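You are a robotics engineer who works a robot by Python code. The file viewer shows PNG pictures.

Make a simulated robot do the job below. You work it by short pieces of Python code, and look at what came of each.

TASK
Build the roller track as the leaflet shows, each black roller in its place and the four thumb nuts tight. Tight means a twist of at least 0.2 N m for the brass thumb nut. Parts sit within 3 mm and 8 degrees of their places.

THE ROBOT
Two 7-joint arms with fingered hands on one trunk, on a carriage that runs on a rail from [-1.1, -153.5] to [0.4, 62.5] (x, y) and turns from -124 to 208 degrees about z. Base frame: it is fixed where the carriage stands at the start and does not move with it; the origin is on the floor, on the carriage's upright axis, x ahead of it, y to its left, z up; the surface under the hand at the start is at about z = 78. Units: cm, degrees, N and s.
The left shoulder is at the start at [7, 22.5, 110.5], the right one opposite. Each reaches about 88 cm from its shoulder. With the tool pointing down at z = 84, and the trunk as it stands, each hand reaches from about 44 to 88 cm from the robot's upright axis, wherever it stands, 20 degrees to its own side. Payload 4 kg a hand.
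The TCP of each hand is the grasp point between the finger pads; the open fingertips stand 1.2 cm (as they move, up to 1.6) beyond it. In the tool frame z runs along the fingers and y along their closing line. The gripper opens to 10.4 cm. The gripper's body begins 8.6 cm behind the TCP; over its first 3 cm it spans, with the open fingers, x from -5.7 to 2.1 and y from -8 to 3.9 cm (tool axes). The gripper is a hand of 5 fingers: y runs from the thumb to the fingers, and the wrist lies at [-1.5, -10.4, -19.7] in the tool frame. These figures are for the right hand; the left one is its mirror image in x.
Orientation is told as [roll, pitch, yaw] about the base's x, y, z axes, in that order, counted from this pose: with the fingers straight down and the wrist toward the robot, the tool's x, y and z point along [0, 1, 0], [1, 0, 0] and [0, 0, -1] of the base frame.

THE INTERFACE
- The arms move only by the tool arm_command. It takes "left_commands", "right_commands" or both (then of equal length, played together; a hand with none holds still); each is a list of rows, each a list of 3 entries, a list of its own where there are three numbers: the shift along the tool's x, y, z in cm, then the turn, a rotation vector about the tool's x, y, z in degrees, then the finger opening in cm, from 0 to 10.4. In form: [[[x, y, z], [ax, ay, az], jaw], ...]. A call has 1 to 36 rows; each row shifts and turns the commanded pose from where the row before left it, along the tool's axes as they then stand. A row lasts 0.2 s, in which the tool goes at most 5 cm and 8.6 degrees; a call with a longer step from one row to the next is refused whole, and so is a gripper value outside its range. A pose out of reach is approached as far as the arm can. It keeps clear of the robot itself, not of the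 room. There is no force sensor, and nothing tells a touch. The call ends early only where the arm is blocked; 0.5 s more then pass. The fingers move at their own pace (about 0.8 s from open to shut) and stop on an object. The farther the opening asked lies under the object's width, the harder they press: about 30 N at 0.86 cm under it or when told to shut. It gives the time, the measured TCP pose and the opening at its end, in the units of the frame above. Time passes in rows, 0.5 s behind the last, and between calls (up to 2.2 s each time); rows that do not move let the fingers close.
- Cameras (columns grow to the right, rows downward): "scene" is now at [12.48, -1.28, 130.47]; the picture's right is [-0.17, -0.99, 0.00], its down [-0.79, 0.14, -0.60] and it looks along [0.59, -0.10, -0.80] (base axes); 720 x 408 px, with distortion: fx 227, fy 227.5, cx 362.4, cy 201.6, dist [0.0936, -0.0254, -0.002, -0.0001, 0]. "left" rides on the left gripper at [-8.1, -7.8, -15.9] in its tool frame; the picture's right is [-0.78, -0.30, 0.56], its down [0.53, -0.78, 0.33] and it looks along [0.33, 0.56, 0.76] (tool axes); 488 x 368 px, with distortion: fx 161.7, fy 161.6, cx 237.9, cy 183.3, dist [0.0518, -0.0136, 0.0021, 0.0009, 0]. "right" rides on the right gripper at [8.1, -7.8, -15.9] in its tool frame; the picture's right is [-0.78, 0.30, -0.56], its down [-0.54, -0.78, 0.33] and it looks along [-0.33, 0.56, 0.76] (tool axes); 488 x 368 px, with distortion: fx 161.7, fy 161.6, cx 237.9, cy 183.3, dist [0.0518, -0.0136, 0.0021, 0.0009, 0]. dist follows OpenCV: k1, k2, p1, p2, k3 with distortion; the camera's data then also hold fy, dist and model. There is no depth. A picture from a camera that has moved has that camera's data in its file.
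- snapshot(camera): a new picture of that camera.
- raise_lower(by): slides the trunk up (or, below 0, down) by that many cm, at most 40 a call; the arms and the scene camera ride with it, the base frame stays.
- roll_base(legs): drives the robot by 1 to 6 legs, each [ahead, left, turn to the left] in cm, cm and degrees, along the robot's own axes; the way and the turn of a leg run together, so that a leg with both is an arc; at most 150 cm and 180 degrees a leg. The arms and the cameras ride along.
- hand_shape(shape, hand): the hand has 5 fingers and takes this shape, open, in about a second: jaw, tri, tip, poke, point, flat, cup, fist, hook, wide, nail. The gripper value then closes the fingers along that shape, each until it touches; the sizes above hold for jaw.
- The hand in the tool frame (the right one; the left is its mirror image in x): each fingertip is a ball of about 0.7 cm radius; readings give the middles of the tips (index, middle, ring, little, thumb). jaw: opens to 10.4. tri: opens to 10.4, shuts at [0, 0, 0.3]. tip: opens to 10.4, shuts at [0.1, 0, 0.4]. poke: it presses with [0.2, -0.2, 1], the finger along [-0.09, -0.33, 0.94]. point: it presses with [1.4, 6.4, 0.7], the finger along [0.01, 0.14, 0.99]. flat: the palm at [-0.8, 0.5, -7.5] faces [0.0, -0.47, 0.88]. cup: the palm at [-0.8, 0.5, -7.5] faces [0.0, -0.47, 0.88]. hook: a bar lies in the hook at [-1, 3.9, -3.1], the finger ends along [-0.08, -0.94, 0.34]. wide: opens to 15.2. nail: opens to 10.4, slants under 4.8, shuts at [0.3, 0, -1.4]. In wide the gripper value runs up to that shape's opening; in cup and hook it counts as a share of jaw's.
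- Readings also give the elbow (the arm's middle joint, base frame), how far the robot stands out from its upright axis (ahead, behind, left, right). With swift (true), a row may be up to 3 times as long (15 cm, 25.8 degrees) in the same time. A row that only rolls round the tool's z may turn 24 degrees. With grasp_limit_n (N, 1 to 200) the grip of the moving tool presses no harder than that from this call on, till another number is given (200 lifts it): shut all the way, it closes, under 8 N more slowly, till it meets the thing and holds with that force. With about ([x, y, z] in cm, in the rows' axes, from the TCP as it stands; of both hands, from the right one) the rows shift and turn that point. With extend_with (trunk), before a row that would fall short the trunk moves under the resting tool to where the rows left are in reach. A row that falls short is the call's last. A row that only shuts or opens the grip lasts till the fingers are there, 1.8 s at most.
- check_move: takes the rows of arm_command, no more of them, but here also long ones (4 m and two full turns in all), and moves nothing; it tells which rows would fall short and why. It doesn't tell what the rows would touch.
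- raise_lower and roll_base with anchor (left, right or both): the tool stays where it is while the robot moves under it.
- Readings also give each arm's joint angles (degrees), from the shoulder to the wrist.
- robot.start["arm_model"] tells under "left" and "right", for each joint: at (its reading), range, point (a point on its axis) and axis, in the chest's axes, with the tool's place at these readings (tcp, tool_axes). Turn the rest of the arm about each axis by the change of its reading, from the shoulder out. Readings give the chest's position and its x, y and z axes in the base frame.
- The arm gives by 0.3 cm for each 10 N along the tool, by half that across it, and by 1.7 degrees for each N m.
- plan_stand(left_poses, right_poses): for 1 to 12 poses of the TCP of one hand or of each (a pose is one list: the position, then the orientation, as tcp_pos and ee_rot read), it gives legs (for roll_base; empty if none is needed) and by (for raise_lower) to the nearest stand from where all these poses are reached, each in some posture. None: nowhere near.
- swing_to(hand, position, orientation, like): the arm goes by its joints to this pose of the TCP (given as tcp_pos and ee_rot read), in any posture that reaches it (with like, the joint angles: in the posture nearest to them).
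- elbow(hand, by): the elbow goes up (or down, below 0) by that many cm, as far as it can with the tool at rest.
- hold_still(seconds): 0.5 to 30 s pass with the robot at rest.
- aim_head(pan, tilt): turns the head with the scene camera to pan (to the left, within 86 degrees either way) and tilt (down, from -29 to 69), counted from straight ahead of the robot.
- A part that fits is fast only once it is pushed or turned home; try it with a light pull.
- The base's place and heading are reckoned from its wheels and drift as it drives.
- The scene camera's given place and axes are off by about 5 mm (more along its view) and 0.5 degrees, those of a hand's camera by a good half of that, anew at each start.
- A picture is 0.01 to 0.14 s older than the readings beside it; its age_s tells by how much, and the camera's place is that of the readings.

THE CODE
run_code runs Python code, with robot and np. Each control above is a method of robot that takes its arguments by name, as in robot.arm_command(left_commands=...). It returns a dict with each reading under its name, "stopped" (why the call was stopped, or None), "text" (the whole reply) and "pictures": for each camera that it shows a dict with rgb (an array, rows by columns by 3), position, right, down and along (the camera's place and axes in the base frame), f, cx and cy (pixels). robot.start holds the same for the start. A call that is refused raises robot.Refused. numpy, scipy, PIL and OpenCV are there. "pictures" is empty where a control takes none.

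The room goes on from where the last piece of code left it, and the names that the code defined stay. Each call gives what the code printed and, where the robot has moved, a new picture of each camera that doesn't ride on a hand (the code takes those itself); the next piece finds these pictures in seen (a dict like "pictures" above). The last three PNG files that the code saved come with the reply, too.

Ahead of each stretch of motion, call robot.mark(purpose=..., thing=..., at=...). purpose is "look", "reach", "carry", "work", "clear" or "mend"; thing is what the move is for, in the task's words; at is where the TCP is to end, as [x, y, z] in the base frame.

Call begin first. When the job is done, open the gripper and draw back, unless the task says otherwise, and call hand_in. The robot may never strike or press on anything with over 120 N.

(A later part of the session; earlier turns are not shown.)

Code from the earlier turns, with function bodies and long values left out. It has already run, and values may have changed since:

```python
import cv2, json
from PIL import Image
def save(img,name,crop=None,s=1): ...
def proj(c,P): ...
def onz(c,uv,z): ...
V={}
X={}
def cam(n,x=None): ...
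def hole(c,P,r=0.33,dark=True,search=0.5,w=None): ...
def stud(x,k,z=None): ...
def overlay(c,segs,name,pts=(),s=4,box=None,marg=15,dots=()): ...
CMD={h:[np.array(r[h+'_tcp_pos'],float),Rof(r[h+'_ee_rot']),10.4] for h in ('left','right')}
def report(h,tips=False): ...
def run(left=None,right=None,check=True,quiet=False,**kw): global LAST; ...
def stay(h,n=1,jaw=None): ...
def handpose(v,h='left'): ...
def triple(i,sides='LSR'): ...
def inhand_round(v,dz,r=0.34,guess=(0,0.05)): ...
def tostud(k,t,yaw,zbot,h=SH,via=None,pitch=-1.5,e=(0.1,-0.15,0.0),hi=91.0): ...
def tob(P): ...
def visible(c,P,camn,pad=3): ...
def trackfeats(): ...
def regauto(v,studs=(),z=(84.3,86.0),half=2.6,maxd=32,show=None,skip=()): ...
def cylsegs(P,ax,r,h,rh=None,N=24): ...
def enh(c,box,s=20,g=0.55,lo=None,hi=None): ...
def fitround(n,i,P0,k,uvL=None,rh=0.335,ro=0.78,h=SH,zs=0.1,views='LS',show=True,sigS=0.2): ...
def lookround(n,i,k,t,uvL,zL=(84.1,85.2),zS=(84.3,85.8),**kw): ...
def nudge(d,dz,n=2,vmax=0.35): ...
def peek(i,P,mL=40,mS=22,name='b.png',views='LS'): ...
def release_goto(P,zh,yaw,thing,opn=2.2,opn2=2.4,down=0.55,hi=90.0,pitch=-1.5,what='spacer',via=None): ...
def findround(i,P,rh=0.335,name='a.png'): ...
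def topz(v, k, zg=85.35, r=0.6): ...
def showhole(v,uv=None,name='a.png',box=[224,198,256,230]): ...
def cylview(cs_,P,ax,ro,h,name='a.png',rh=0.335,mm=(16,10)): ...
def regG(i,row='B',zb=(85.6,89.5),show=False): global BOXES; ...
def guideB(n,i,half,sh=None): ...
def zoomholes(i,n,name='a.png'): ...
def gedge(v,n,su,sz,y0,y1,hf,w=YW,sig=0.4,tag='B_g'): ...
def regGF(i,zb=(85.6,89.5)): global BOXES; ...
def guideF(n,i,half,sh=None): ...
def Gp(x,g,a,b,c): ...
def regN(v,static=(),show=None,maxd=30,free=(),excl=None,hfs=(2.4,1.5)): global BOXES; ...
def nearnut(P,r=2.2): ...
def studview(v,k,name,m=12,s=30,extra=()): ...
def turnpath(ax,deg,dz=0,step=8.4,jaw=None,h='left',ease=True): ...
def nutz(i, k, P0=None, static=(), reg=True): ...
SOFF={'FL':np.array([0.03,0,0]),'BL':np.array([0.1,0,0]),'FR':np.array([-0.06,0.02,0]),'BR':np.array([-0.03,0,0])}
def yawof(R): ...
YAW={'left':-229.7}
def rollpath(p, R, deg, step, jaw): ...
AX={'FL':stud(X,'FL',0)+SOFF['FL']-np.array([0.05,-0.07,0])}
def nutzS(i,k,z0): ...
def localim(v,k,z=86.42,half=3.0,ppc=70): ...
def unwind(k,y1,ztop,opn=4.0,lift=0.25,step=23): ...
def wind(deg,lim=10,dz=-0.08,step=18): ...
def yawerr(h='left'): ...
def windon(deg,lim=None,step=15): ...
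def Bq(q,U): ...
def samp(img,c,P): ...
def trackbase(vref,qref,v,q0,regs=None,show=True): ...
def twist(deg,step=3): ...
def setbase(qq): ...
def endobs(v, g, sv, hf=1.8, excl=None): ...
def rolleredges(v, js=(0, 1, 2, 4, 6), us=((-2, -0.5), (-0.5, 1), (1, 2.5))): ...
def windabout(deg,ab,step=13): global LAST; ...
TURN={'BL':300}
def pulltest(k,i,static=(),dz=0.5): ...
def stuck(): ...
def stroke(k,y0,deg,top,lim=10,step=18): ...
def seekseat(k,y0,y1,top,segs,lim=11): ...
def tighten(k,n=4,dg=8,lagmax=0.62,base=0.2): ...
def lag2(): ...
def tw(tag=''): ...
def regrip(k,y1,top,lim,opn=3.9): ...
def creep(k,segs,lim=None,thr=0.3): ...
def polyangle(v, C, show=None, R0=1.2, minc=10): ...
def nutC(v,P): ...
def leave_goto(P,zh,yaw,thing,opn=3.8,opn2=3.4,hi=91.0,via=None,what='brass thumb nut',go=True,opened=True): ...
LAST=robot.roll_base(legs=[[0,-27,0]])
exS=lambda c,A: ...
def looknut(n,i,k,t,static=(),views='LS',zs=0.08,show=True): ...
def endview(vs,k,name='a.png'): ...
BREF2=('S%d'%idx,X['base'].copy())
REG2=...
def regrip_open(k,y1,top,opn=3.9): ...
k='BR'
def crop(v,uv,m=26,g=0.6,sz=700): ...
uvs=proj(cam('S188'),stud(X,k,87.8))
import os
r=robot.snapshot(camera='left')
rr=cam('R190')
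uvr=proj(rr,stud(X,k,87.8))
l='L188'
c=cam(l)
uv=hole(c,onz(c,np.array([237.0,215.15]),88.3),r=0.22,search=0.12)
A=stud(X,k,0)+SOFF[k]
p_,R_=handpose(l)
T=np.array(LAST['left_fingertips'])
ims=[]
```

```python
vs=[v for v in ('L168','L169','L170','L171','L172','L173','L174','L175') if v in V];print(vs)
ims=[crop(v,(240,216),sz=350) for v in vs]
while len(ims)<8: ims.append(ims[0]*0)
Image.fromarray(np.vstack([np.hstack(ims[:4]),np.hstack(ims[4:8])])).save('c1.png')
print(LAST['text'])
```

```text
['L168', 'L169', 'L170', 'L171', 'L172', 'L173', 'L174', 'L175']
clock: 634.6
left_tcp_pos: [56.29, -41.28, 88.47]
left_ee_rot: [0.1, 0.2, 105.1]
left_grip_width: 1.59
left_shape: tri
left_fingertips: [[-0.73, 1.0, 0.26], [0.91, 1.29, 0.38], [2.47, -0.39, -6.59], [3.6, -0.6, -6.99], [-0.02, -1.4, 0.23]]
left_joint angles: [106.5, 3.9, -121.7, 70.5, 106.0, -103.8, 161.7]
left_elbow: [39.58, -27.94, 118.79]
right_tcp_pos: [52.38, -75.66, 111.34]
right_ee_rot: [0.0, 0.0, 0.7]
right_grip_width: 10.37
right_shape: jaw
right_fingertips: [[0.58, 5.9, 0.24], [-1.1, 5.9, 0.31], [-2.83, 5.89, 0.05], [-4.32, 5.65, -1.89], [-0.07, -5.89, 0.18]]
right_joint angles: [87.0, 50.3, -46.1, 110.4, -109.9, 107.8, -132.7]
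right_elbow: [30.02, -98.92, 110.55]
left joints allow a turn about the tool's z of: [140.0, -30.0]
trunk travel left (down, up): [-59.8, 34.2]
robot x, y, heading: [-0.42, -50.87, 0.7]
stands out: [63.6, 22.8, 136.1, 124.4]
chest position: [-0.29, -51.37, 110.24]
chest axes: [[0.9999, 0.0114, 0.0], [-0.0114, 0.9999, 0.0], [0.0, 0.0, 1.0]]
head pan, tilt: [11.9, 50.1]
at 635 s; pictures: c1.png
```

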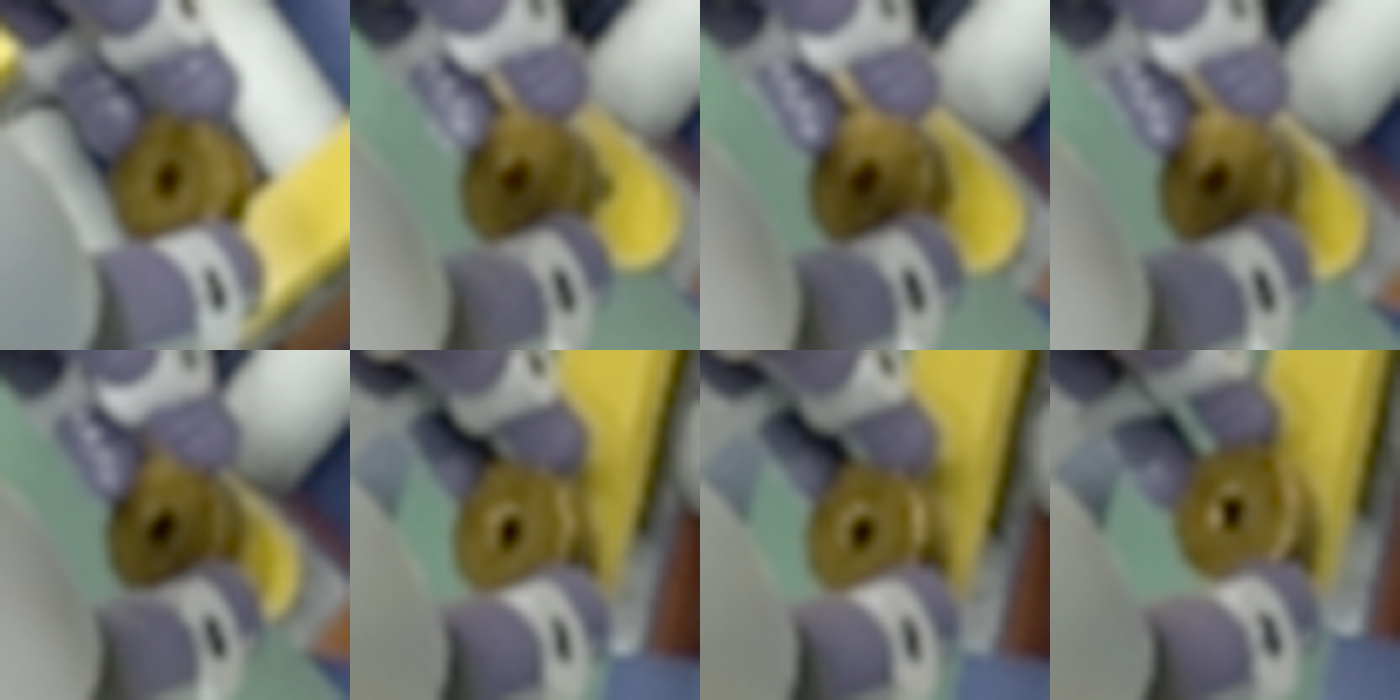

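```python
tN=np.array([0.2,0.07,-0.05])
nudge([0.07,0.0],-0.55,vmax=0.28);report('left',True)
idx=191;triple(idx,'LS')
def nutview(i,k,uv0=(238,215.5),name='c1.png'):
    l='L%d'%i;p_,R_=handpose(l);ex=nearnut(p_+R_@tN+[0,0,-0.4],1.5);regN(l,(),excl=ex);c=cam(l);p_,R_=handpose(l)
    uv=hole(c,onz(c,np.array(uv0,float),p_[2]),r=0.22,search=0.25);A=stud(X,k,0)+SOFF[k];print('uv',uv,'hand',p_,'exec',p_-CMD['left'][0])
    for z in (87.8,88.0,88.2,88.4): C=onz(c,uv,z);print(z,(C-A)[:2],R_.T@(C-p_))
    C=onz(c,uv,p_[2]-tN[2]);row=[]
    for s_ in 'LS':
        cc=dict(cam(s_+str(i)));u_=proj(cc,stud(X,k,87.6));m=24 if s_=='L' else 12;cc['rgb']=(255*(cc['rgb']/255.)**0.7).astype(np.uint8)
        row.append(cv2.resize(overlay(cc,cylsegs(C,np.array([0,0,1.]),1.22,0.8,0.28),None,[A+[0,0,86.35]],s=12 if s_=='L' else 24,box=[int(u_[0])-m,int(u_[1])-m,int(u_[0])+m,int(u_[1])+m]),(600,600)))
    Image.fromarray(np.hstack(row)).save(name)
nutview(idx,k)
```

```text
left t 635.7 pos [ 56.2  -41.4   88.24] rpy [  0.1   0.2 105.1] w 1.42 | err [-0.22 -0.07  0.3 ] [-0.47 -0.06 -0.05] | q [106, 4, -122, 70, 106, -104, 162] chest [-0.41, -51.48, 110.16] 
left t 635.7 pos [ 56.2  -41.4   88.24] rpy [  0.1   0.2 105.1] w 1.42 | err [-0.22 -0.07  0.3 ] [-0.47 -0.06 -0.05] | q [106, 4, -122, 70, 106, -104, 162] chest [-0.41, -51.48, 110.16] 
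  tips [[-0.92, 0.98, 0.38], [0.82, 1.19, 0.32], [2.47, -0.39, -6.59], [3.6, -0.6, -6.99], [-0.02, -1.4, 0.23]]
L191 reg n 30 med 0.73 [-0.    0.14 -0.04  0.01 -0.03 -0.15] [0.05 0.05 0.07] []
uv [236.6  216.09] hand [ 56.36 -41.34  88.18] exec [-0.06 -0.    0.24]
87.8 [-0.51  0.01] [0.58 0.23 0.38]
88.0 [-0.38 -0.05] [0.47 0.13 0.18]
88.2 [-0.25 -0.12] [ 0.36  0.04 -0.02]
88.4 [-0.12 -0.18] [ 0.25 -0.06 -0.22]
at 636 s; pictures: scene, c1.png
```

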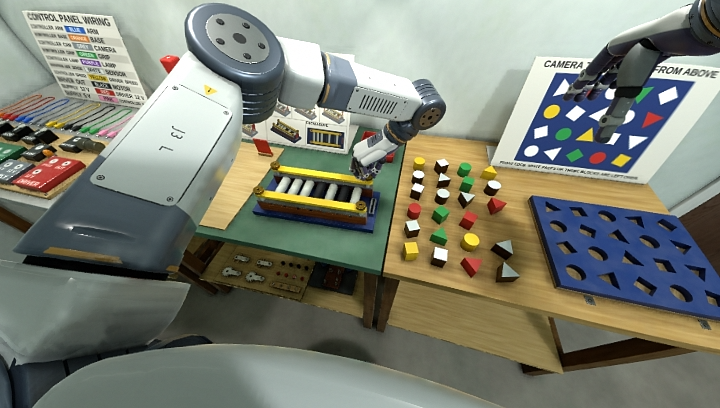

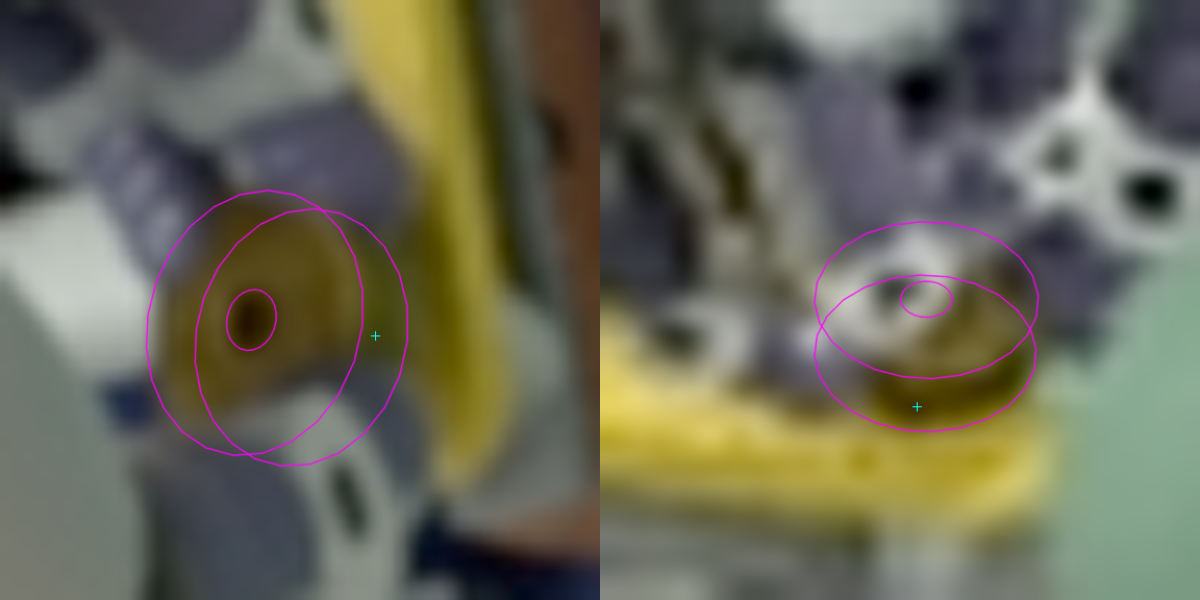

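```python
robot.mark(purpose='mend',thing='fourth brass thumb nut',at=[56.5,-41.2,88.5])
p0,R_=CMD['left'][0].copy(),CMD['left'][1]
run([(p0+[0.02,0.01,0.4],R_,0),(p0+[0.17,0.1,0.62],R_,0)],quiet=True);report('left',True)
idx+=1;triple(idx,'LS');nutview(idx,k,(237,215.7))
```

```text
left t 636.6 pos [ 56.49 -41.25  88.53] rpy [  0.2   0.2 105.1] w 1.33 | err [-0.1  -0.02 -0.03] [-0.5   0.04 -0.05] | q [106, 4, -122, 70, 106, -104, 161] chest [-0.39, -51.42, 110.31] 
  tips [[-0.92, 0.98, 0.38], [0.82, 1.19, 0.32], [2.47, -0.39, -6.59], [3.6, -0.6, -6.99], [-0.02, -1.4, 0.23]]
L192 reg n 28 med 0.73 [ 0.    0.16 -0.08 -0.   -0.04 -0.11] [0.05 0.05 0.07] []
uv [236.86 216.17] hand [ 56.66 -41.27  88.49] exec [ 0.07 -0.04 -0.07]
87.8 [-0.38  0.19] [0.72 0.38 0.69]
88.0 [-0.25  0.12] [0.61 0.28 0.49]
88.2 [-0.12  0.06] [0.5  0.18 0.29]
88.4 [ 0.01 -0.01] [0.39 0.09 0.09]
at 637 s; pictures: scene, c1.png
```

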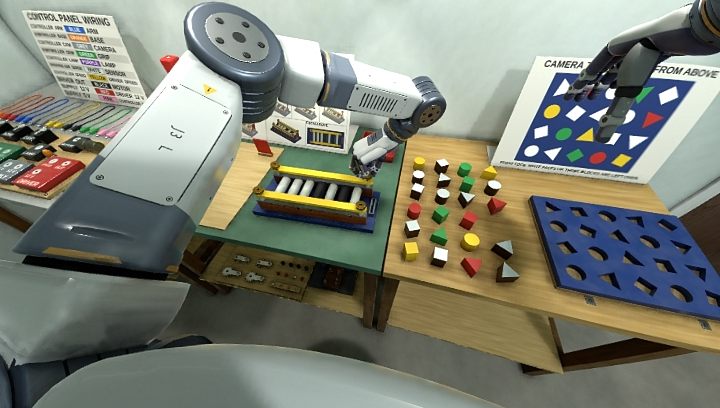

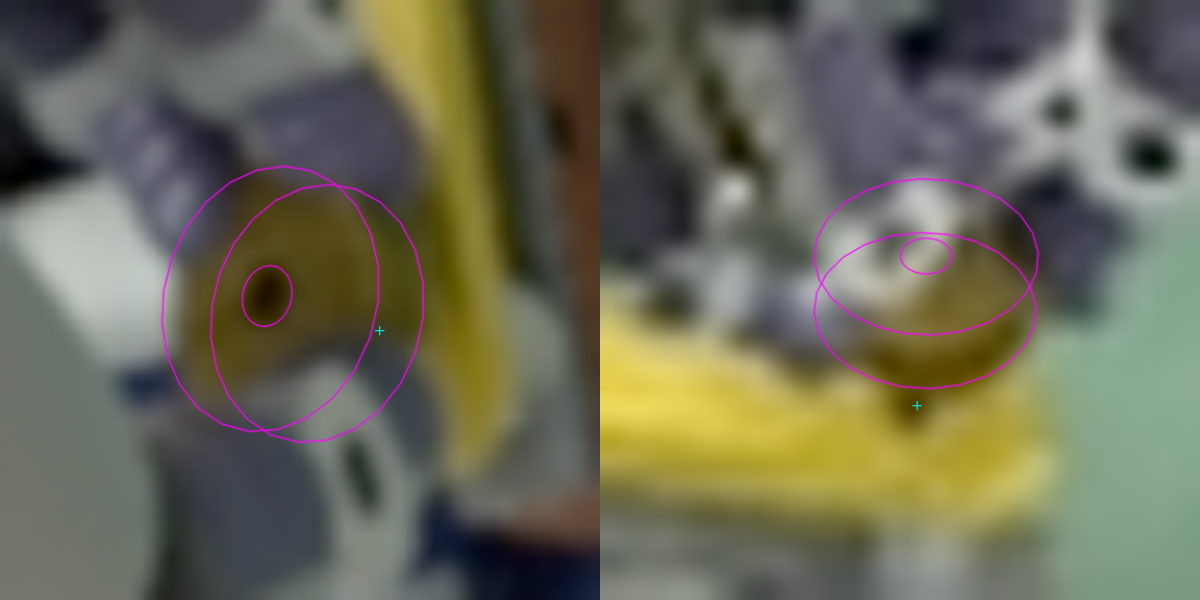

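```python
import matplotlib;matplotlib.use('Agg');import matplotlib.pyplot as plt
fig,ax=plt.subplots(2,3,figsize=(14,8))
for j,(v,u0) in enumerate((('L187',(238.6,215.7)),('L188',(237.19,215.31)),('L192',(236.86,216.17)))):
    c=cam(v);z=handpose(v)[0][2];u=hole(c,onz(c,np.array(u0),z),r=0.22,search=0.15);print(v,u)
    img=c['rgb'].astype(np.float32);ss=np.linspace(-16,18,137);dv=np.array([0.96,0.0]);dv=np.array([np.cos(np.radians(-8)),np.sin(np.radians(-8))])
    pts=(u+ss[:,None]*dv).astype(np.float32);pr=cv2.remap(img,pts[None,:,0],pts[None,:,1],cv2.INTER_CUBIC)[0]
    for ch,col in enumerate('rgb'): ax[0,j].plot(ss,pr[:,ch],col)
    ax[0,j].grid();ax[0,j].set_xticks(range(-16,19,4));ax[0,j].set_title(v)
    M=np.array([[1/14,0,u[0]-18],[0,1/14,u[1]-18]]);w=cv2.warpAffine(c['rgb'],M,(504,504),flags=cv2.INTER_CUBIC|cv2.WARP_INVERSE_MAP)
    ax[1,j].imshow(np.clip((w/130.),0,1)**0.9,extent=(-18,18,18,-18))
plt.tight_layout();plt.savefig('c1.png',dpi=90)
```

```text
Traceback (most recent call last):
  File "code286", line 1, in <module>
    import matplotlib;matplotlib.use('Agg');import matplotlib.pyplot as plt
    ^^^^^^^^^^^^^^^^^
ModuleNotFoundError: No module named 'matplotlib'
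at 637 s; pictures: none, as the robot has not moved
```

```python
ims=[]
for j,(v,u0) in enumerate((('L187',(238.6,215.7)),('L188',(237.19,215.31)),('L192',(236.86,216.17)))):
    c=cam(v);z=handpose(v)[0][2];u=hole(c,onz(c,np.array(u0),z),r=0.22,search=0.15);print(v,u)
    img=c['rgb'].astype(np.float32);ss=np.arange(-12,16,1.0);dv=np.array([np.cos(np.radians(-8)),np.sin(np.radians(-8))])
    pts=(u+ss[:,None]*dv).astype(np.float32);pr=cv2.remap(img,pts[None,:,0],pts[None,:,1],cv2.INTER_CUBIC)[0]
    for ch in range(3): print(' '.join('%3d'%x for x in pr[:,ch]))
    M=np.array([[1/12,0,u[0]-18],[0,1/12,u[1]-18]]);w=cv2.warpAffine(c['rgb'],M,(432,432),flags=cv2.INTER_CUBIC|cv2.WARP_INVERSE_MAP)
    ims.append((255*np.clip((w/140.),0,1)**0.9).astype(np.uint8))
print(' '.join('%3d'%x for x in ss))
Image.fromarray(np.hstack(ims)).save('c1.png')
```

```text
L187 [238.05 215.63]
161 161 157 133  79  40  38  38  37  38  31  23  23  25  30  33  37  43  50  57  78  96  70  41  36  44  53  63
170 171 165 137  78  34  29  28  27  27  21  13  11  13  18  22  25  31  37  42  62  81  60  38  38  45  49  55
162 163 158 130  67  17   7   4   2   4   0   0   0   0   0   1   1   3   5   5  18  36  19   3   5  10   5   0
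L188 [237.19 215.31]
166 168 168 143  82  40  38  39  37  38  34  24  21  24  27  30  32  37  43  51  61  67  57  48  51  57  56  59
177 178 177 149  83  36  28  28  26  27  23  14  10  14  18  21  22  26  31  38  49  57  51  46  50  55  50  50
168 171 170 143  72  19   7   4   3   5   3   0   0   0   1   2   1   1   3   6  12  17  12   9  14  17   8   0
L192 [236.86 216.17]
148 148 151 147 119  80  61  56  55  53  41  22  13  20  35  45  49  49  48  50  55  52  46  44  46  49  50  62
157 158 160 154 121  77  53  46  44  41  31  13   5  12  27  35  38  38  37  40  47  47  43  42  44  46  44  54
150 151 153 145 110  58  25  12   8   9   4   0   0   0   4   7   8   6   3   5  10   8   6   5   8   7   1   0
-12 -11 -10  -9  -8  -7  -6  -5  -4  -3  -2  -1   0   1   2   3   4   5   6   7   8   9  10  11  12  13  14  15
at 637 s; pictures: c1.png
```

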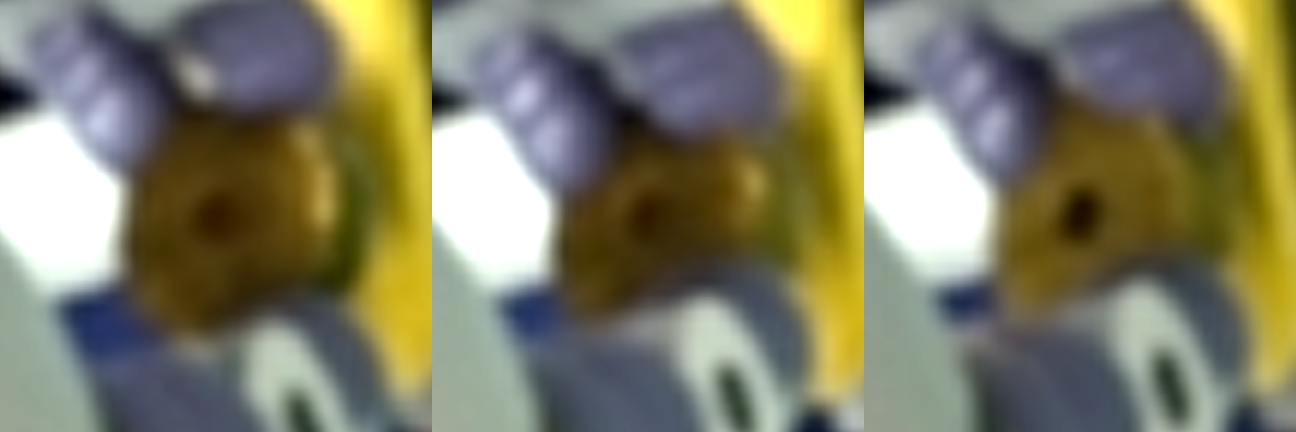

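```python
tN=np.array([0.35,0.05,0.0])
nudge([-0.11,0.07],-0.55,vmax=0.22);report('left',True)
idx+=1;triple(idx,'LS');nutview(idx,k,(236.9,216.2))
```

```text
left t 637.9 pos [ 56.48 -41.22  87.83] rpy [  0.2   0.2 105.1] w 1.26 | err [ 0.   -0.06 -0.18] [-0.5   0.04 -0.05] | q [106, 4, -122, 70, 105, -104, 162] chest [-0.37, -51.43, 110.32] 
left t 637.9 pos [ 56.48 -41.22  87.83] rpy [  0.2   0.2 105.1] w 1.26 | err [ 0.   -0.06 -0.18] [-0.5   0.04 -0.05] | q [106, 4, -122, 70, 105, -104, 162] chest [-0.37, -51.43, 110.32] 
  tips [[-0.9, 0.96, 0.42], [0.88, 1.15, 0.34], [2.47, -0.39, -6.59], [3.6, -0.6, -6.99], [-0.12, -1.39, 0.19]]
L193 reg n 30 med 0.8 [-0.06  0.1  -0.01  0.03  0.04 -0.08] [0.05 0.05 0.07] []
uv [237.43 216.06] hand [ 56.51 -41.16  87.87] exec [ 0.03  0.01 -0.14]
87.8 [-0.   0.1] [0.26 0.04 0.07]
88.0 [0.13 0.03] [ 0.15 -0.06 -0.13]
88.2 [ 0.25 -0.03] [ 0.05 -0.15 -0.33]
88.4 [ 0.38 -0.1 ] [-0.06 -0.25 -0.53]
at 638 s; pictures: scene, c1.png
```

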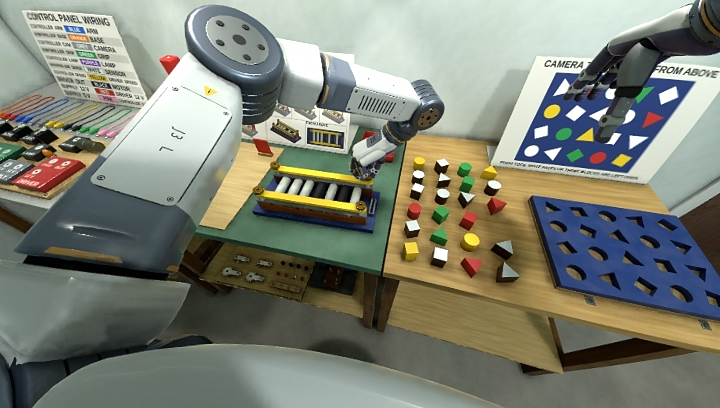

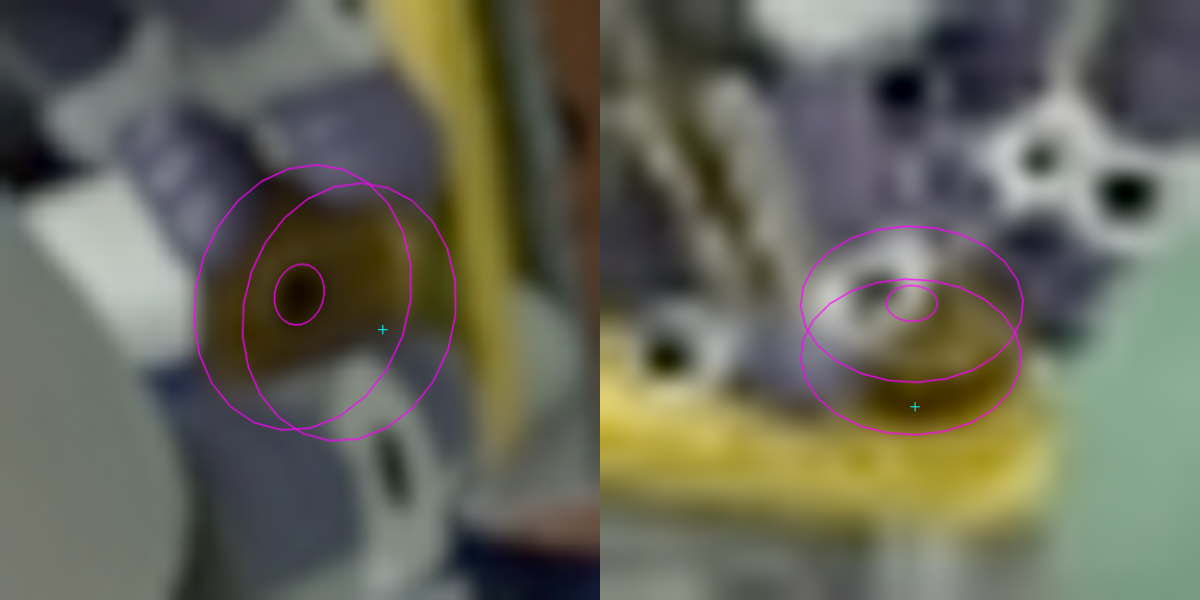

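```python
robot.mark(purpose='work',thing='fourth brass thumb nut',at=[56.4,-41.2,87.9])
p0,R_=CMD['left'][0].copy(),CMD['left'][1]
run([(p0+[0,0,-0.15],R_,0)],grasp_limit_n=8,quiet=True);report('left',True)
tN=np.array([0.2,0.0,-0.03])
windabout(300,[0.2,0.0]);TURN[k]=300
idx+=1;triple(idx,'LS');z=nutz(idx,k);nutzS(idx,k,z);peek(idx,np.r_[(stud(X,k,0))[:2],z],name='c1.png')
```

```text
left t 638.3 pos [ 56.48 -41.22  87.79] rpy [  0.2   0.2 105.1] w 1.27 | err [ 0.   -0.06 -0.07] [-0.5   0.04 -0.05] | q [106, 4, -122, 70, 105, -104, 162] chest [-0.39, -51.42, 110.32] 
  tips [[-0.76, 1.05, 0.46], [0.95, 1.22, 0.26], [2.47, -0.39, -6.59], [3.6, -0.6, -6.99], [-0.12, -1.39, 0.19]]
left t 643.7 pos [ 56.31 -41.02  87.69] rpy [  0.2  -0.2 165.4] w 1.38 | err [-0.03  0.   -0.17] [-0.39  0.14  0.25] | q [94, 6, -106, 47, 119, -115, -153] chest [-0.44, -51.4, 110.26] 
  tips [[-0.91, 1.01, 0.45], [0.94, 1.35, 0.35], [2.47, -0.39, -6.59], [3.6, -0.6, -6.99], [-0.01, -1.4, 0.19]]
L194 reg n 77 med 0.49 [ 0.04 -0.03 -0.03  0.04  0.07  0.01] [0.03 0.07 0.04] []
uv [236.28 216.2 ] nut top z 87.86 side miss 0.1 hand z 87.82 exec [ 0.12  0.05 -0.04] in hand [ 0.42  0.04 -0.03]
S nut top z 87.98 side -0.02
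at 644 s; pictures: scene, c1.png
```

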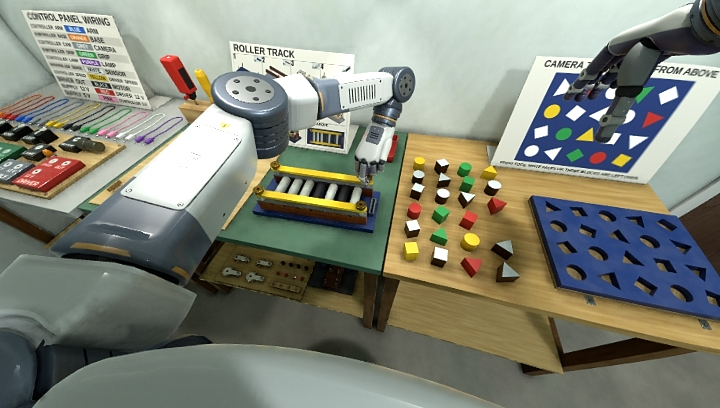

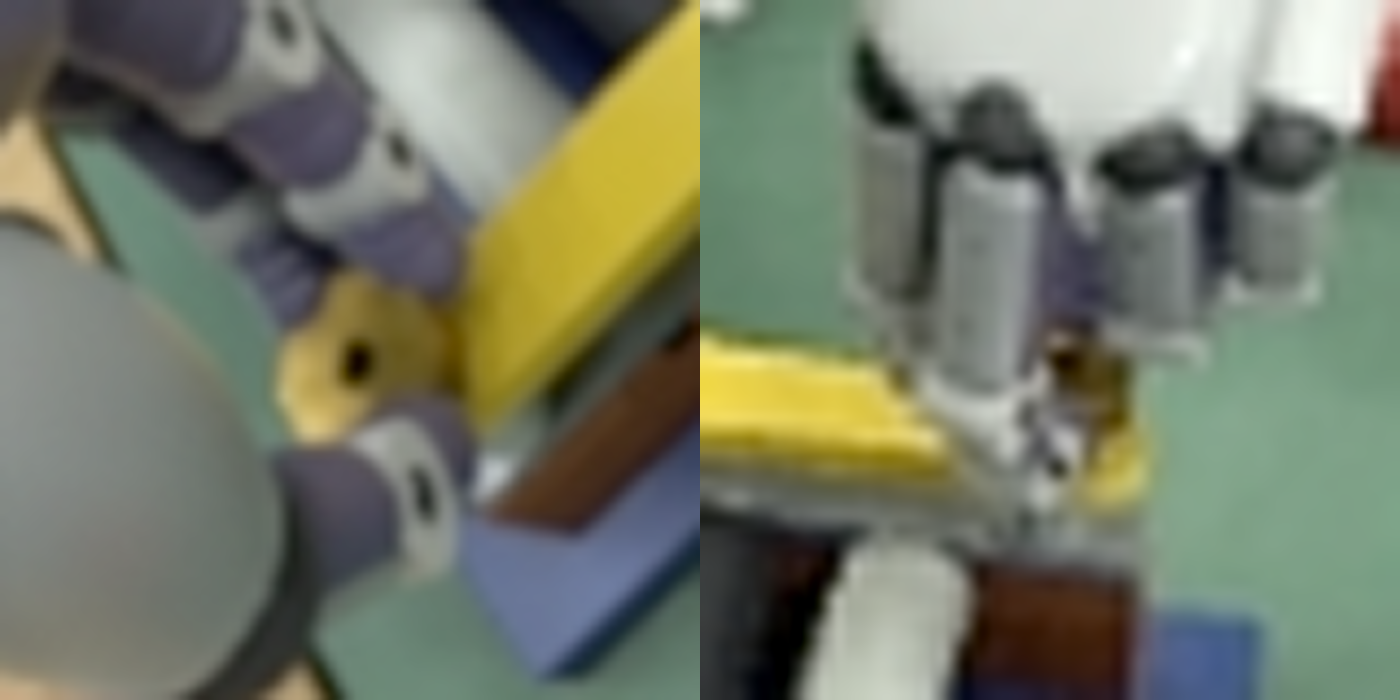

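```python
idx+=1;z=pulltest(k,idx,dz=0.45);nutzS(idx,k,z);peek(idx,np.r_[(stud(X,k,0))[:2],z],name='c1.png')
```

```text
left t 644.4 pos [ 56.41 -41.    87.89] rpy [  0.2  -0.2 165.3] w 1.23 | err [ 0.07  0.02 -0.42] [-0.39  0.14  0.15] | q [94, 6, -105, 48, 119, -115, -153] chest [-0.35, -51.4, 110.26] 
  tips [[-0.91, 1.01, 0.45], [0.94, 1.35, 0.35], [2.47, -0.39, -6.59], [3.6, -0.6, -6.99], [-0.01, -1.4, 0.19]]
hand rose 0.20000000000000284
L195 reg n 78 med 0.55 [ 0.14  0.03 -0.03 -0.02  0.1  -0.08] [0.03 0.07 0.04] []
uv [237.1  216.46] nut top z 87.88 side miss 0.11 hand z 88.01 exec [ 0.07  0.01 -0.3 ] in hand [0.37 0.   0.13]
S nut top z 87.94 side -0.06
at 644 s; pictures: scene, c1.png
```

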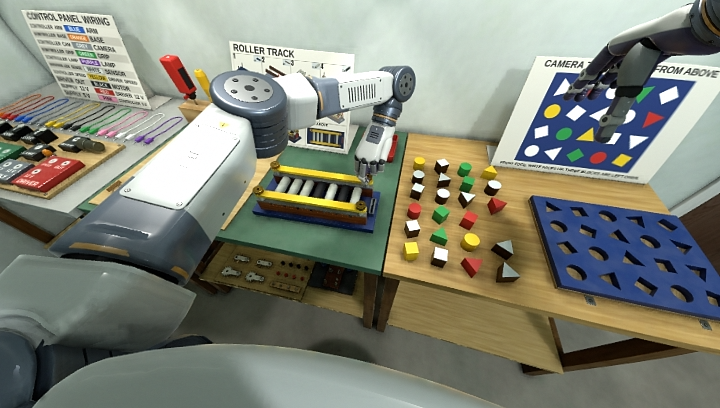

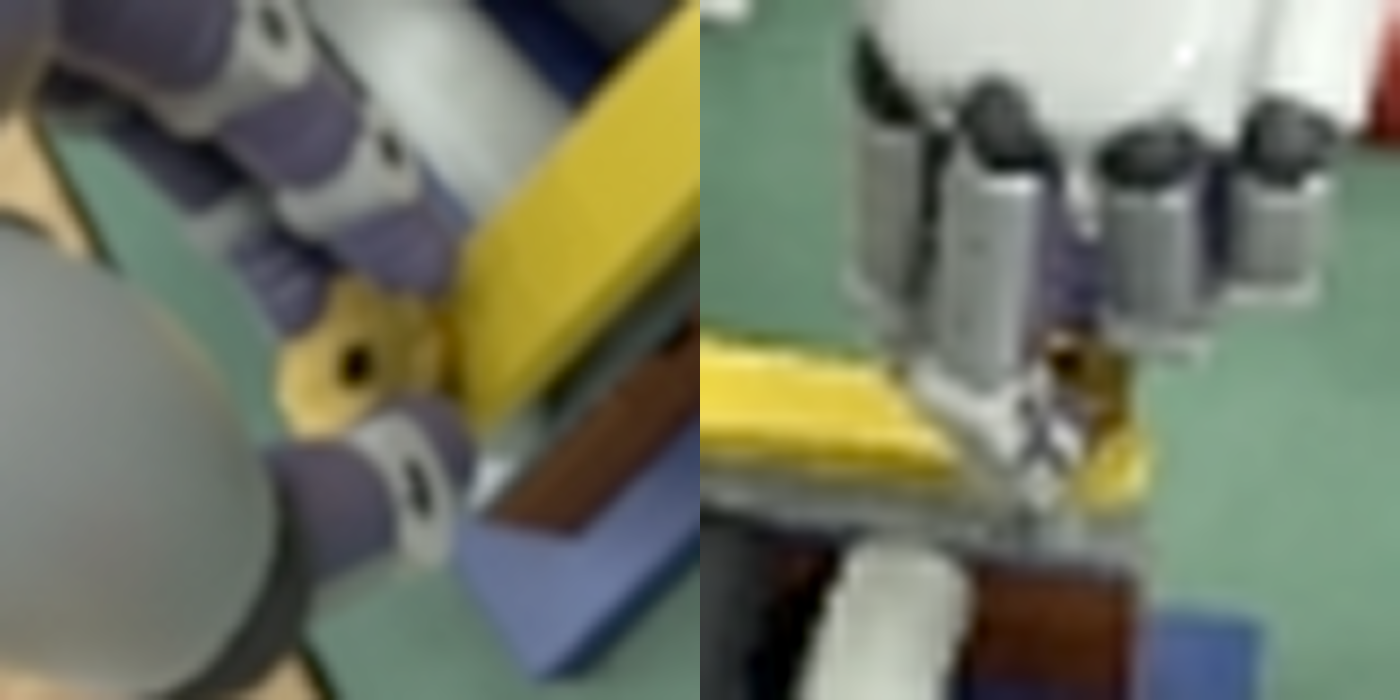

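```python
AX[k]=np.array([56.29,-41.26,0]);tN=np.array([0,0,0.08])
b=stroke(k,105,300,87.93)
if not b: b=stroke(k,105,300,87.84)
idx+=1;triple(idx,'LS');z=nutz(idx,k);nutzS(idx,k,z);peek(idx,np.r_[AX[k][:2],z],name='c1.png')
qq=trackbase(*BREF2,'S%d'%idx,X['base'],regs=REG2);print(b,YAW,TURN)
```

```text
left t 649.7 pos [ 56.33 -41.32  87.83] rpy [  0.2   0.3 105.3] w 3.5 | err [ 0.04 -0.06 -0.15] [-0.34  0.11  0.3 ] | q [104, 5, -118, 70, 102, -106, 163] chest [-0.33, -51.33, 110.4] 
left t 655.2 pos [ 56.28 -41.29  87.82] rpy [  0.5   0.  165.2] w 1.7 | err [-0.01 -0.03 -0.11] [-0.48  0.13  0.2 ] | q [93, 7, -103, 48, 117, -116, -152] chest [-0.35, -51.35, 110.11] 
  tips [[-0.88, 1.54, 0.42], [0.77, 1.29, 0.43], [2.47, -0.46, -6.44], [3.53, -0.58, -7.04], [-0.07, -1.85, 0.24]]
   turned 600 finger lag 0.02 wrist lag 0.20
left t 660.5 pos [ 56.22 -41.19  87.84] rpy [  0.    0.2 105.5] w 3.56 | err [-0.07  0.07 -0.05] [-0.19 -0.05  0.5 ] | q [104, 5, -118, 71, 102, -106, 163] chest [-0.37, -51.33, 110.1] 
left t 666.0 pos [ 56.25 -41.17  87.79] rpy [  0.3  -0.1 165.4] w 1.62 | err [-0.04  0.09 -0.05] [-0.26  0.17  0.4 ] | q [92, 7, -102, 48, 117, -116, -152] chest [-0.33, -51.34, 110.44] 
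  tips [[-0.74, 1.39, 0.37], [0.86, 1.46, 0.44], [2.52, -0.39, -6.66], [3.74, -0.53, -7.01], [0.07, -1.78, 0.24]]
   turned 900 finger lag -0.01 wrist lag 0.40
L196 reg n 77 med 0.54 [-0.    0.07  0.    0.04  0.06  0.03] [0.03 0.07 0.04] []
uv [238.37 215.26] nut top z 87.77 side miss 0.08 hand z 87.77 exec [ 0.05  0.02 -0.07] in hand [ 0.12  0.02 -0.01]
S nut top z 87.67 side -0.01
S196 base [ 50.84 -27.96   1.87] shift [0.07 0.06 0.12] rms [0.14 0.16 0.18 0.2  0.16 0.12 0.11 0.26 0.19]
False {'left': -195} {'BL': 1619, 'FR': 1617, 'BR': 900}
at 666 s; pictures: scene, c1.png
```

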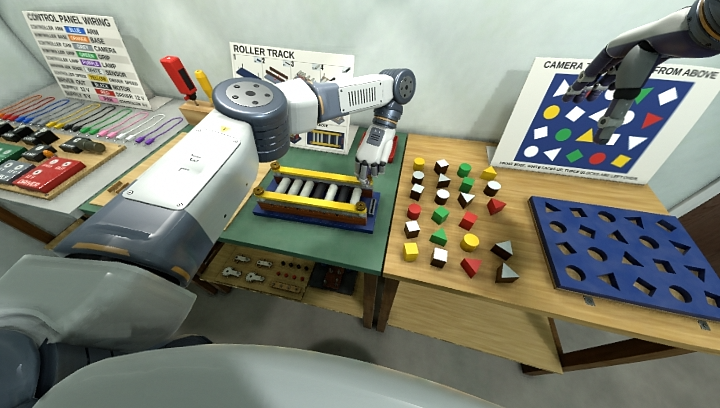

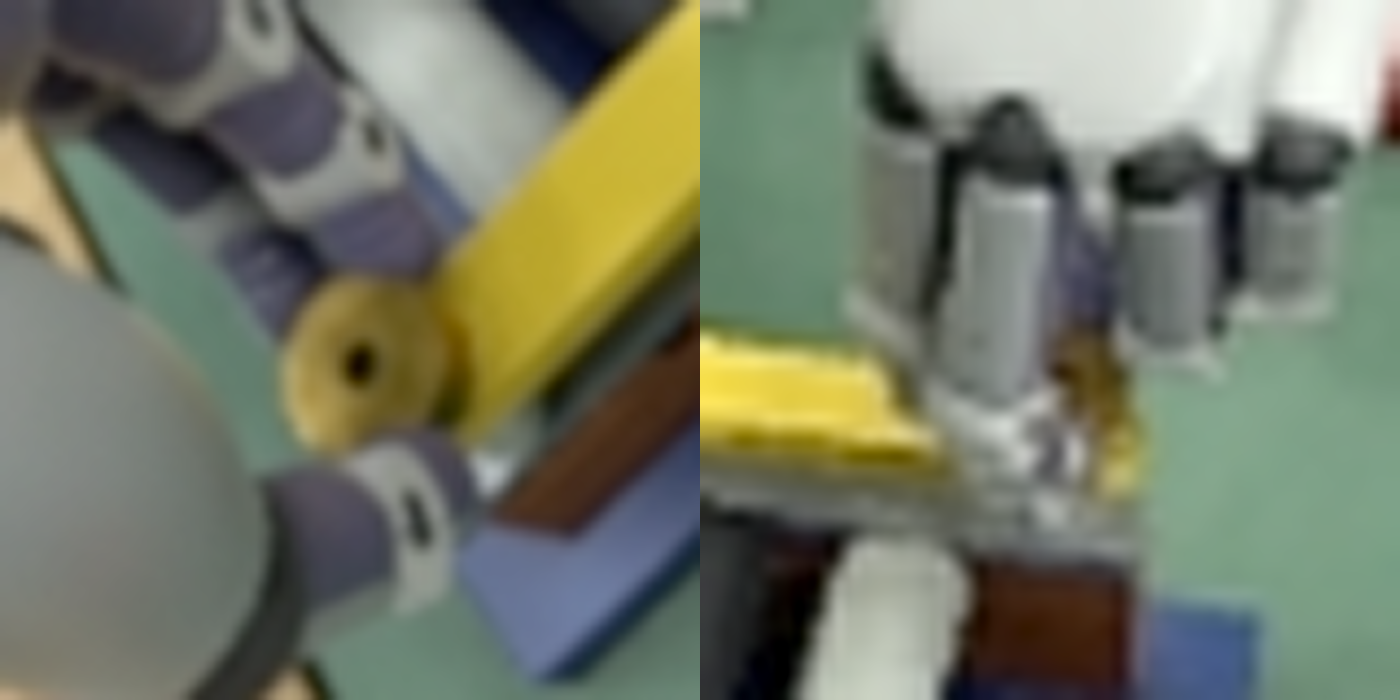

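```python
b=stroke(k,105,300,87.77)
if not b and stuck()[0]<0.25:
    b=seekseat(k,105,-195,87.7,[150,80,70],lim=11)
idx+=1;triple(idx,'LS');z=nutz(idx,k);nutzS(idx,k,z);peek(idx,np.r_[AX[k][:2],z],name='c1.png')
qq=trackbase(*BREF2,'S%d'%idx,X['base'],regs=REG2);print(b,YAW,TURN)
```

```text
left t 671.2 pos [ 56.23 -41.18  87.83] rpy [  0.2   0.2 105.6] w 3.22 | err [-0.06  0.08  0.01] [-0.25  0.14  0.6 ] | q [102, 6, -115, 71, 100, -108, 164] chest [-0.33, -51.42, 110.13] 
left t 676.5 pos [ 56.18 -41.36  87.64] rpy [  0.5   0.  165.3] w 1.75 | err [-0.11 -0.1  -0.13] [-0.48  0.13  0.3 ] | q [92, 6, -103, 48, 117, -116, -152] chest [-0.36, -51.46, 110.14] 
  tips [[-0.96, 1.39, 0.44], [0.87, 1.44, 0.41], [2.48, -0.41, -6.61], [3.66, -0.55, -7.07], [-0.05, -1.78, 0.29]]
   turned 1200 finger lag 0.01 wrist lag 0.30
left t 681.8 pos [ 56.19 -41.13  87.74] rpy [  0.    0.1 105.6] w 3.36 | err [-0.1   0.13 -0.01] [-0.1  -0.03  0.6 ] | q [102, 6, -114, 71, 99, -108, 164] chest [-0.4, -51.34, 110.21] 
left t 685.9 pos [ 56.24 -41.35  87.51] rpy [ -0.2  -0.2 -44.3] w 1.54 | err [-0.05 -0.09 -0.19] [-0.28 -0.    0.7 ] | q [110, 39, -122, 104, 86, -32, 24] chest [-0.38, -51.43, 110.18] 
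  tips [[-0.89, 1.51, 0.41], [0.99, 1.53, 0.4], [2.48, -0.46, -6.46], [3.74, -0.53, -7.16], [0.1, -1.66, 0.33]]
   turned 1350 finger lag -0.05 wrist lag 0.70
left t 687.8 pos [ 56.18 -41.27  87.77] rpy [   0.2   -0.3 -124.3] w 1.52 | err [-0.11 -0.01  0.07] [-0.36  0.01  0.7 ] | q [90, 27, -96, 67, 130, -83, -90] chest [-0.34, -51.58, 110.57] 
  tips [[-0.96, 1.39, 0.45], [0.82, 1.52, 0.46], [2.48, -0.46, -6.46], [3.74, -0.53, -7.16], [0.1, -1.66, 0.33]]
   turned 1430 finger lag -0.17 wrist lag 0.70
left t 689.4 pos [ 56.23 -41.29  87.68] rpy [  0.3  -0.2 165.6] w 1.62 | err [-0.06 -0.03 -0.02] [-0.24  0.27  0.6 ] | q [92, 6, -102, 48, 117, -116, -152] chest [-0.37, -51.62, 110.55] 
  tips [[-0.96, 1.39, 0.45], [0.98, 1.43, 0.28], [2.48, -0.46, -6.46], [3.74, -0.53, -7.16], [-0.07, -1.81, 0.29]]
   turned 1500 finger lag 0.08 wrist lag 0.60
L197 reg n 77 med 0.56 [ 0.01 -0.    0.11  0.07  0.1   0.07] [0.03 0.07 0.04] []
uv [239.16 215.38] nut top z 87.63 side miss 0.08 hand z 87.7 exec [-0.02 -0.02 -0.  ] in hand [ 0.06 -0.05  0.07]
S nut top z 87.68 side 0.04
S197 base [ 50.84 -27.99   1.89] shift [0.07 0.03 0.14] rms [0.14 0.16 0.18 0.21 0.15 0.16 0.11 0.26 0.24]
False {'left': -195} {'BL': 1619, 'FR': 1617, 'BR': 1500}
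at 689 s; pictures: scene, c1.png
```

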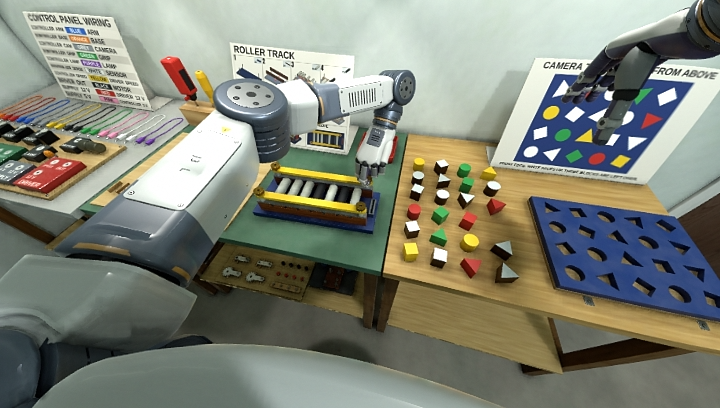

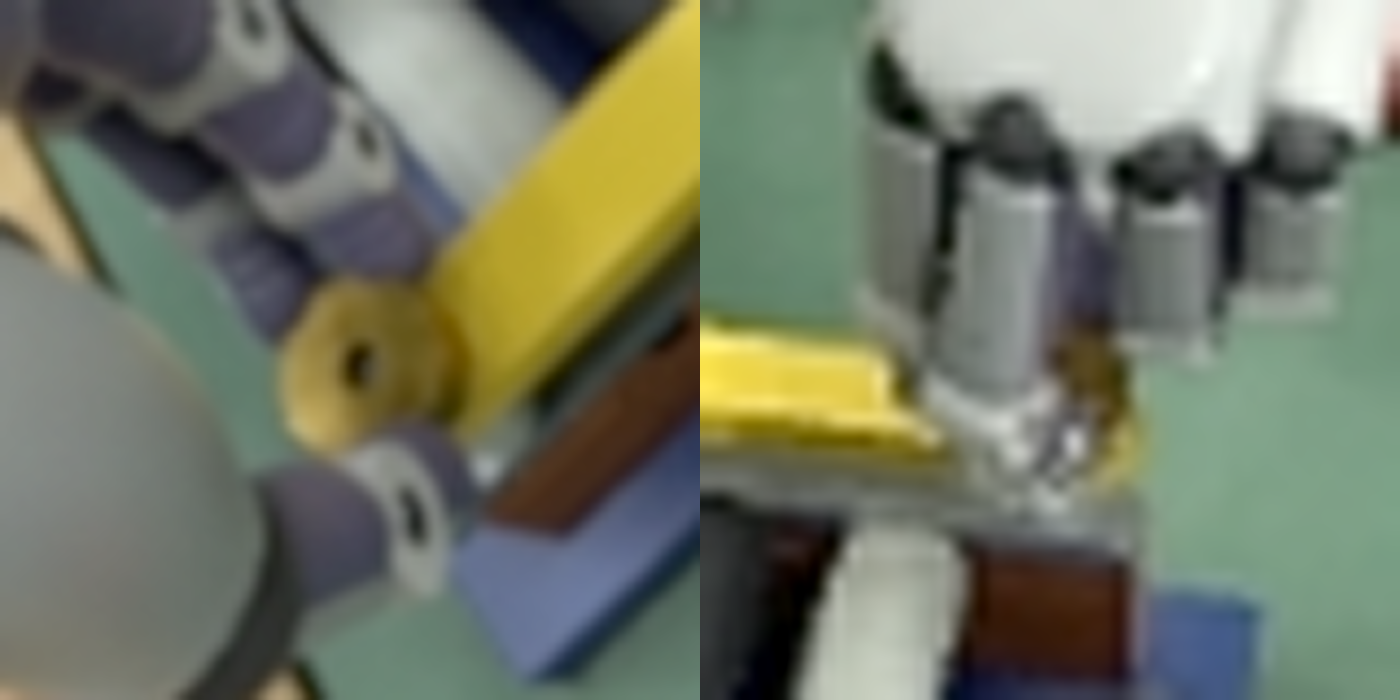

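```python
AX[k]=np.array([56.35,-41.22,0])
b0=regrip(k,60,87.57,14)
b=creep(k,[36,36,30,30,30,30],thr=0.26)
idx+=1;triple(idx,'LS');z=nutz(idx,k);nutzS(idx,k,z);peek(idx,np.r_[AX[k][:2],z],name='c1.png')
qq=trackbase(*BREF2,'S%d'%idx,X['base'],regs=REG2);print(b,YAW,TURN)
```

```text
free yaw 60 lag 0.07 (0.30) fing 0.00 err [ 0.06 -0.18 -0.22] w 3.1 idx [-0.97, 2.27, 0.34] mid [0.94, 2.23, 0.35] th [-0.02, -2.26, 0.29]
grip yaw 60 lag 0.07 (0.30) fing 0.06 err [ 0.06 -0.16 -0.25] w 1.64 idx [-0.89, 1.32, 0.42] mid [1.01, 1.02, 0.3] th [0.0, -1.93, 0.27]
1536 yaw 24 lag 0.40 (0.60) fing 0.33 err [ 0.04 -0.15 -0.21] w 1.37 idx [-0.89, 1.19, 0.52] mid [0.86, 0.77, 0.29] th [-0.35, -1.83, 0.23]
L198 reg n 16 med 0.58 [ 0.08  0.01  0.03  0.06  0.01 -0.02] [0.04 0.05 0.06] []
uv [237.96 215.14] nut top z 87.92 side miss -0.05 hand z 87.56 exec [ 0.02 -0.05 -0.11] in hand [ 0.01 -0.08 -0.36]
S nut top z 88.19 side 0.27
S198 base [ 50.85 -28.     1.91] shift [0.08 0.02 0.16] rms [0.12 0.05 0.09 0.14 0.12 0.1  0.05 0.15 0.27]
True {'left': 24} {'BL': 1619, 'FR': 1617, 'BR': 1536}
at 698 s; pictures: scene, c1.png
```

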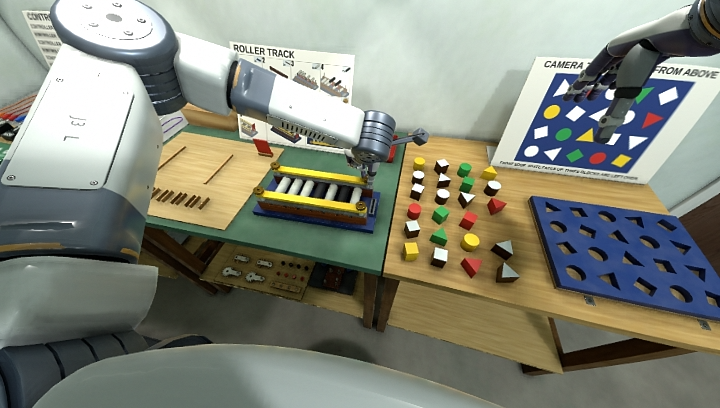

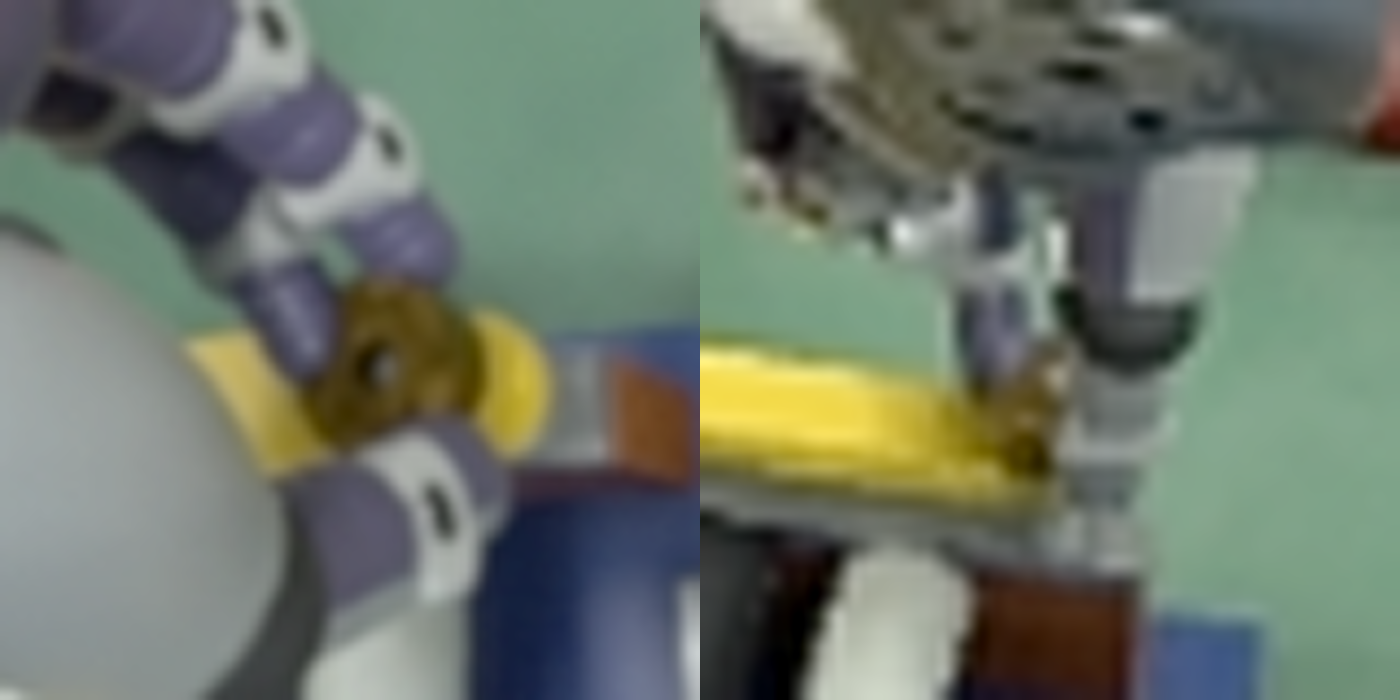

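```python
l1=lag2();run(stay('left',1,3.4),quiet=True);tw('open');print('spring-back torque',(l1-lag2())/1.7)
idx+=1;triple(idx,'LS');v='L%d'%idx;P=np.r_[AX[k][:2],87.58]
z=nutz(idx,k);C=nutC(v,P);print(C,polyangle(v,C));peek(idx,P,name='c1.png')
p_,R_=handpose(v);print('nut in hand',R_.T@(C-p_),'hand',p_,CMD['left'][0],stud(X,k,0)+SOFF[k])
```

```text
open yaw 24 lag 0.41 (0.60) fing 0.10 err [-0.02  0.05  0.04] w 3.38 idx [-0.82, 2.44, 0.39] mid [0.89, 2.42, 0.41] th [-0.06, -2.5, 0.28]
spring-back torque -0.004313272257805684
L199 reg n 19 med 0.61 [ 0.01  0.09  0.18  0.07 -0.   -0.  ] [0.04 0.05 0.06] []
uv [239.12 215.22] nut top z 87.85 side miss -0.09 hand z 87.66 exec [ 0.04  0.06 -0.01] in hand [-0.12 -0.12 -0.19]
[ 56.38 -41.12  87.58] (np.float64(29.8), 0.0049, 0.0114, 76)
nut in hand [ 0.04 -0.    0.08] hand [ 56.39 -41.16  87.66] [ 56.35 -41.22  87.67] [ 56.25 -41.28   0.  ]
at 700 s; pictures: scene, c1.png
```

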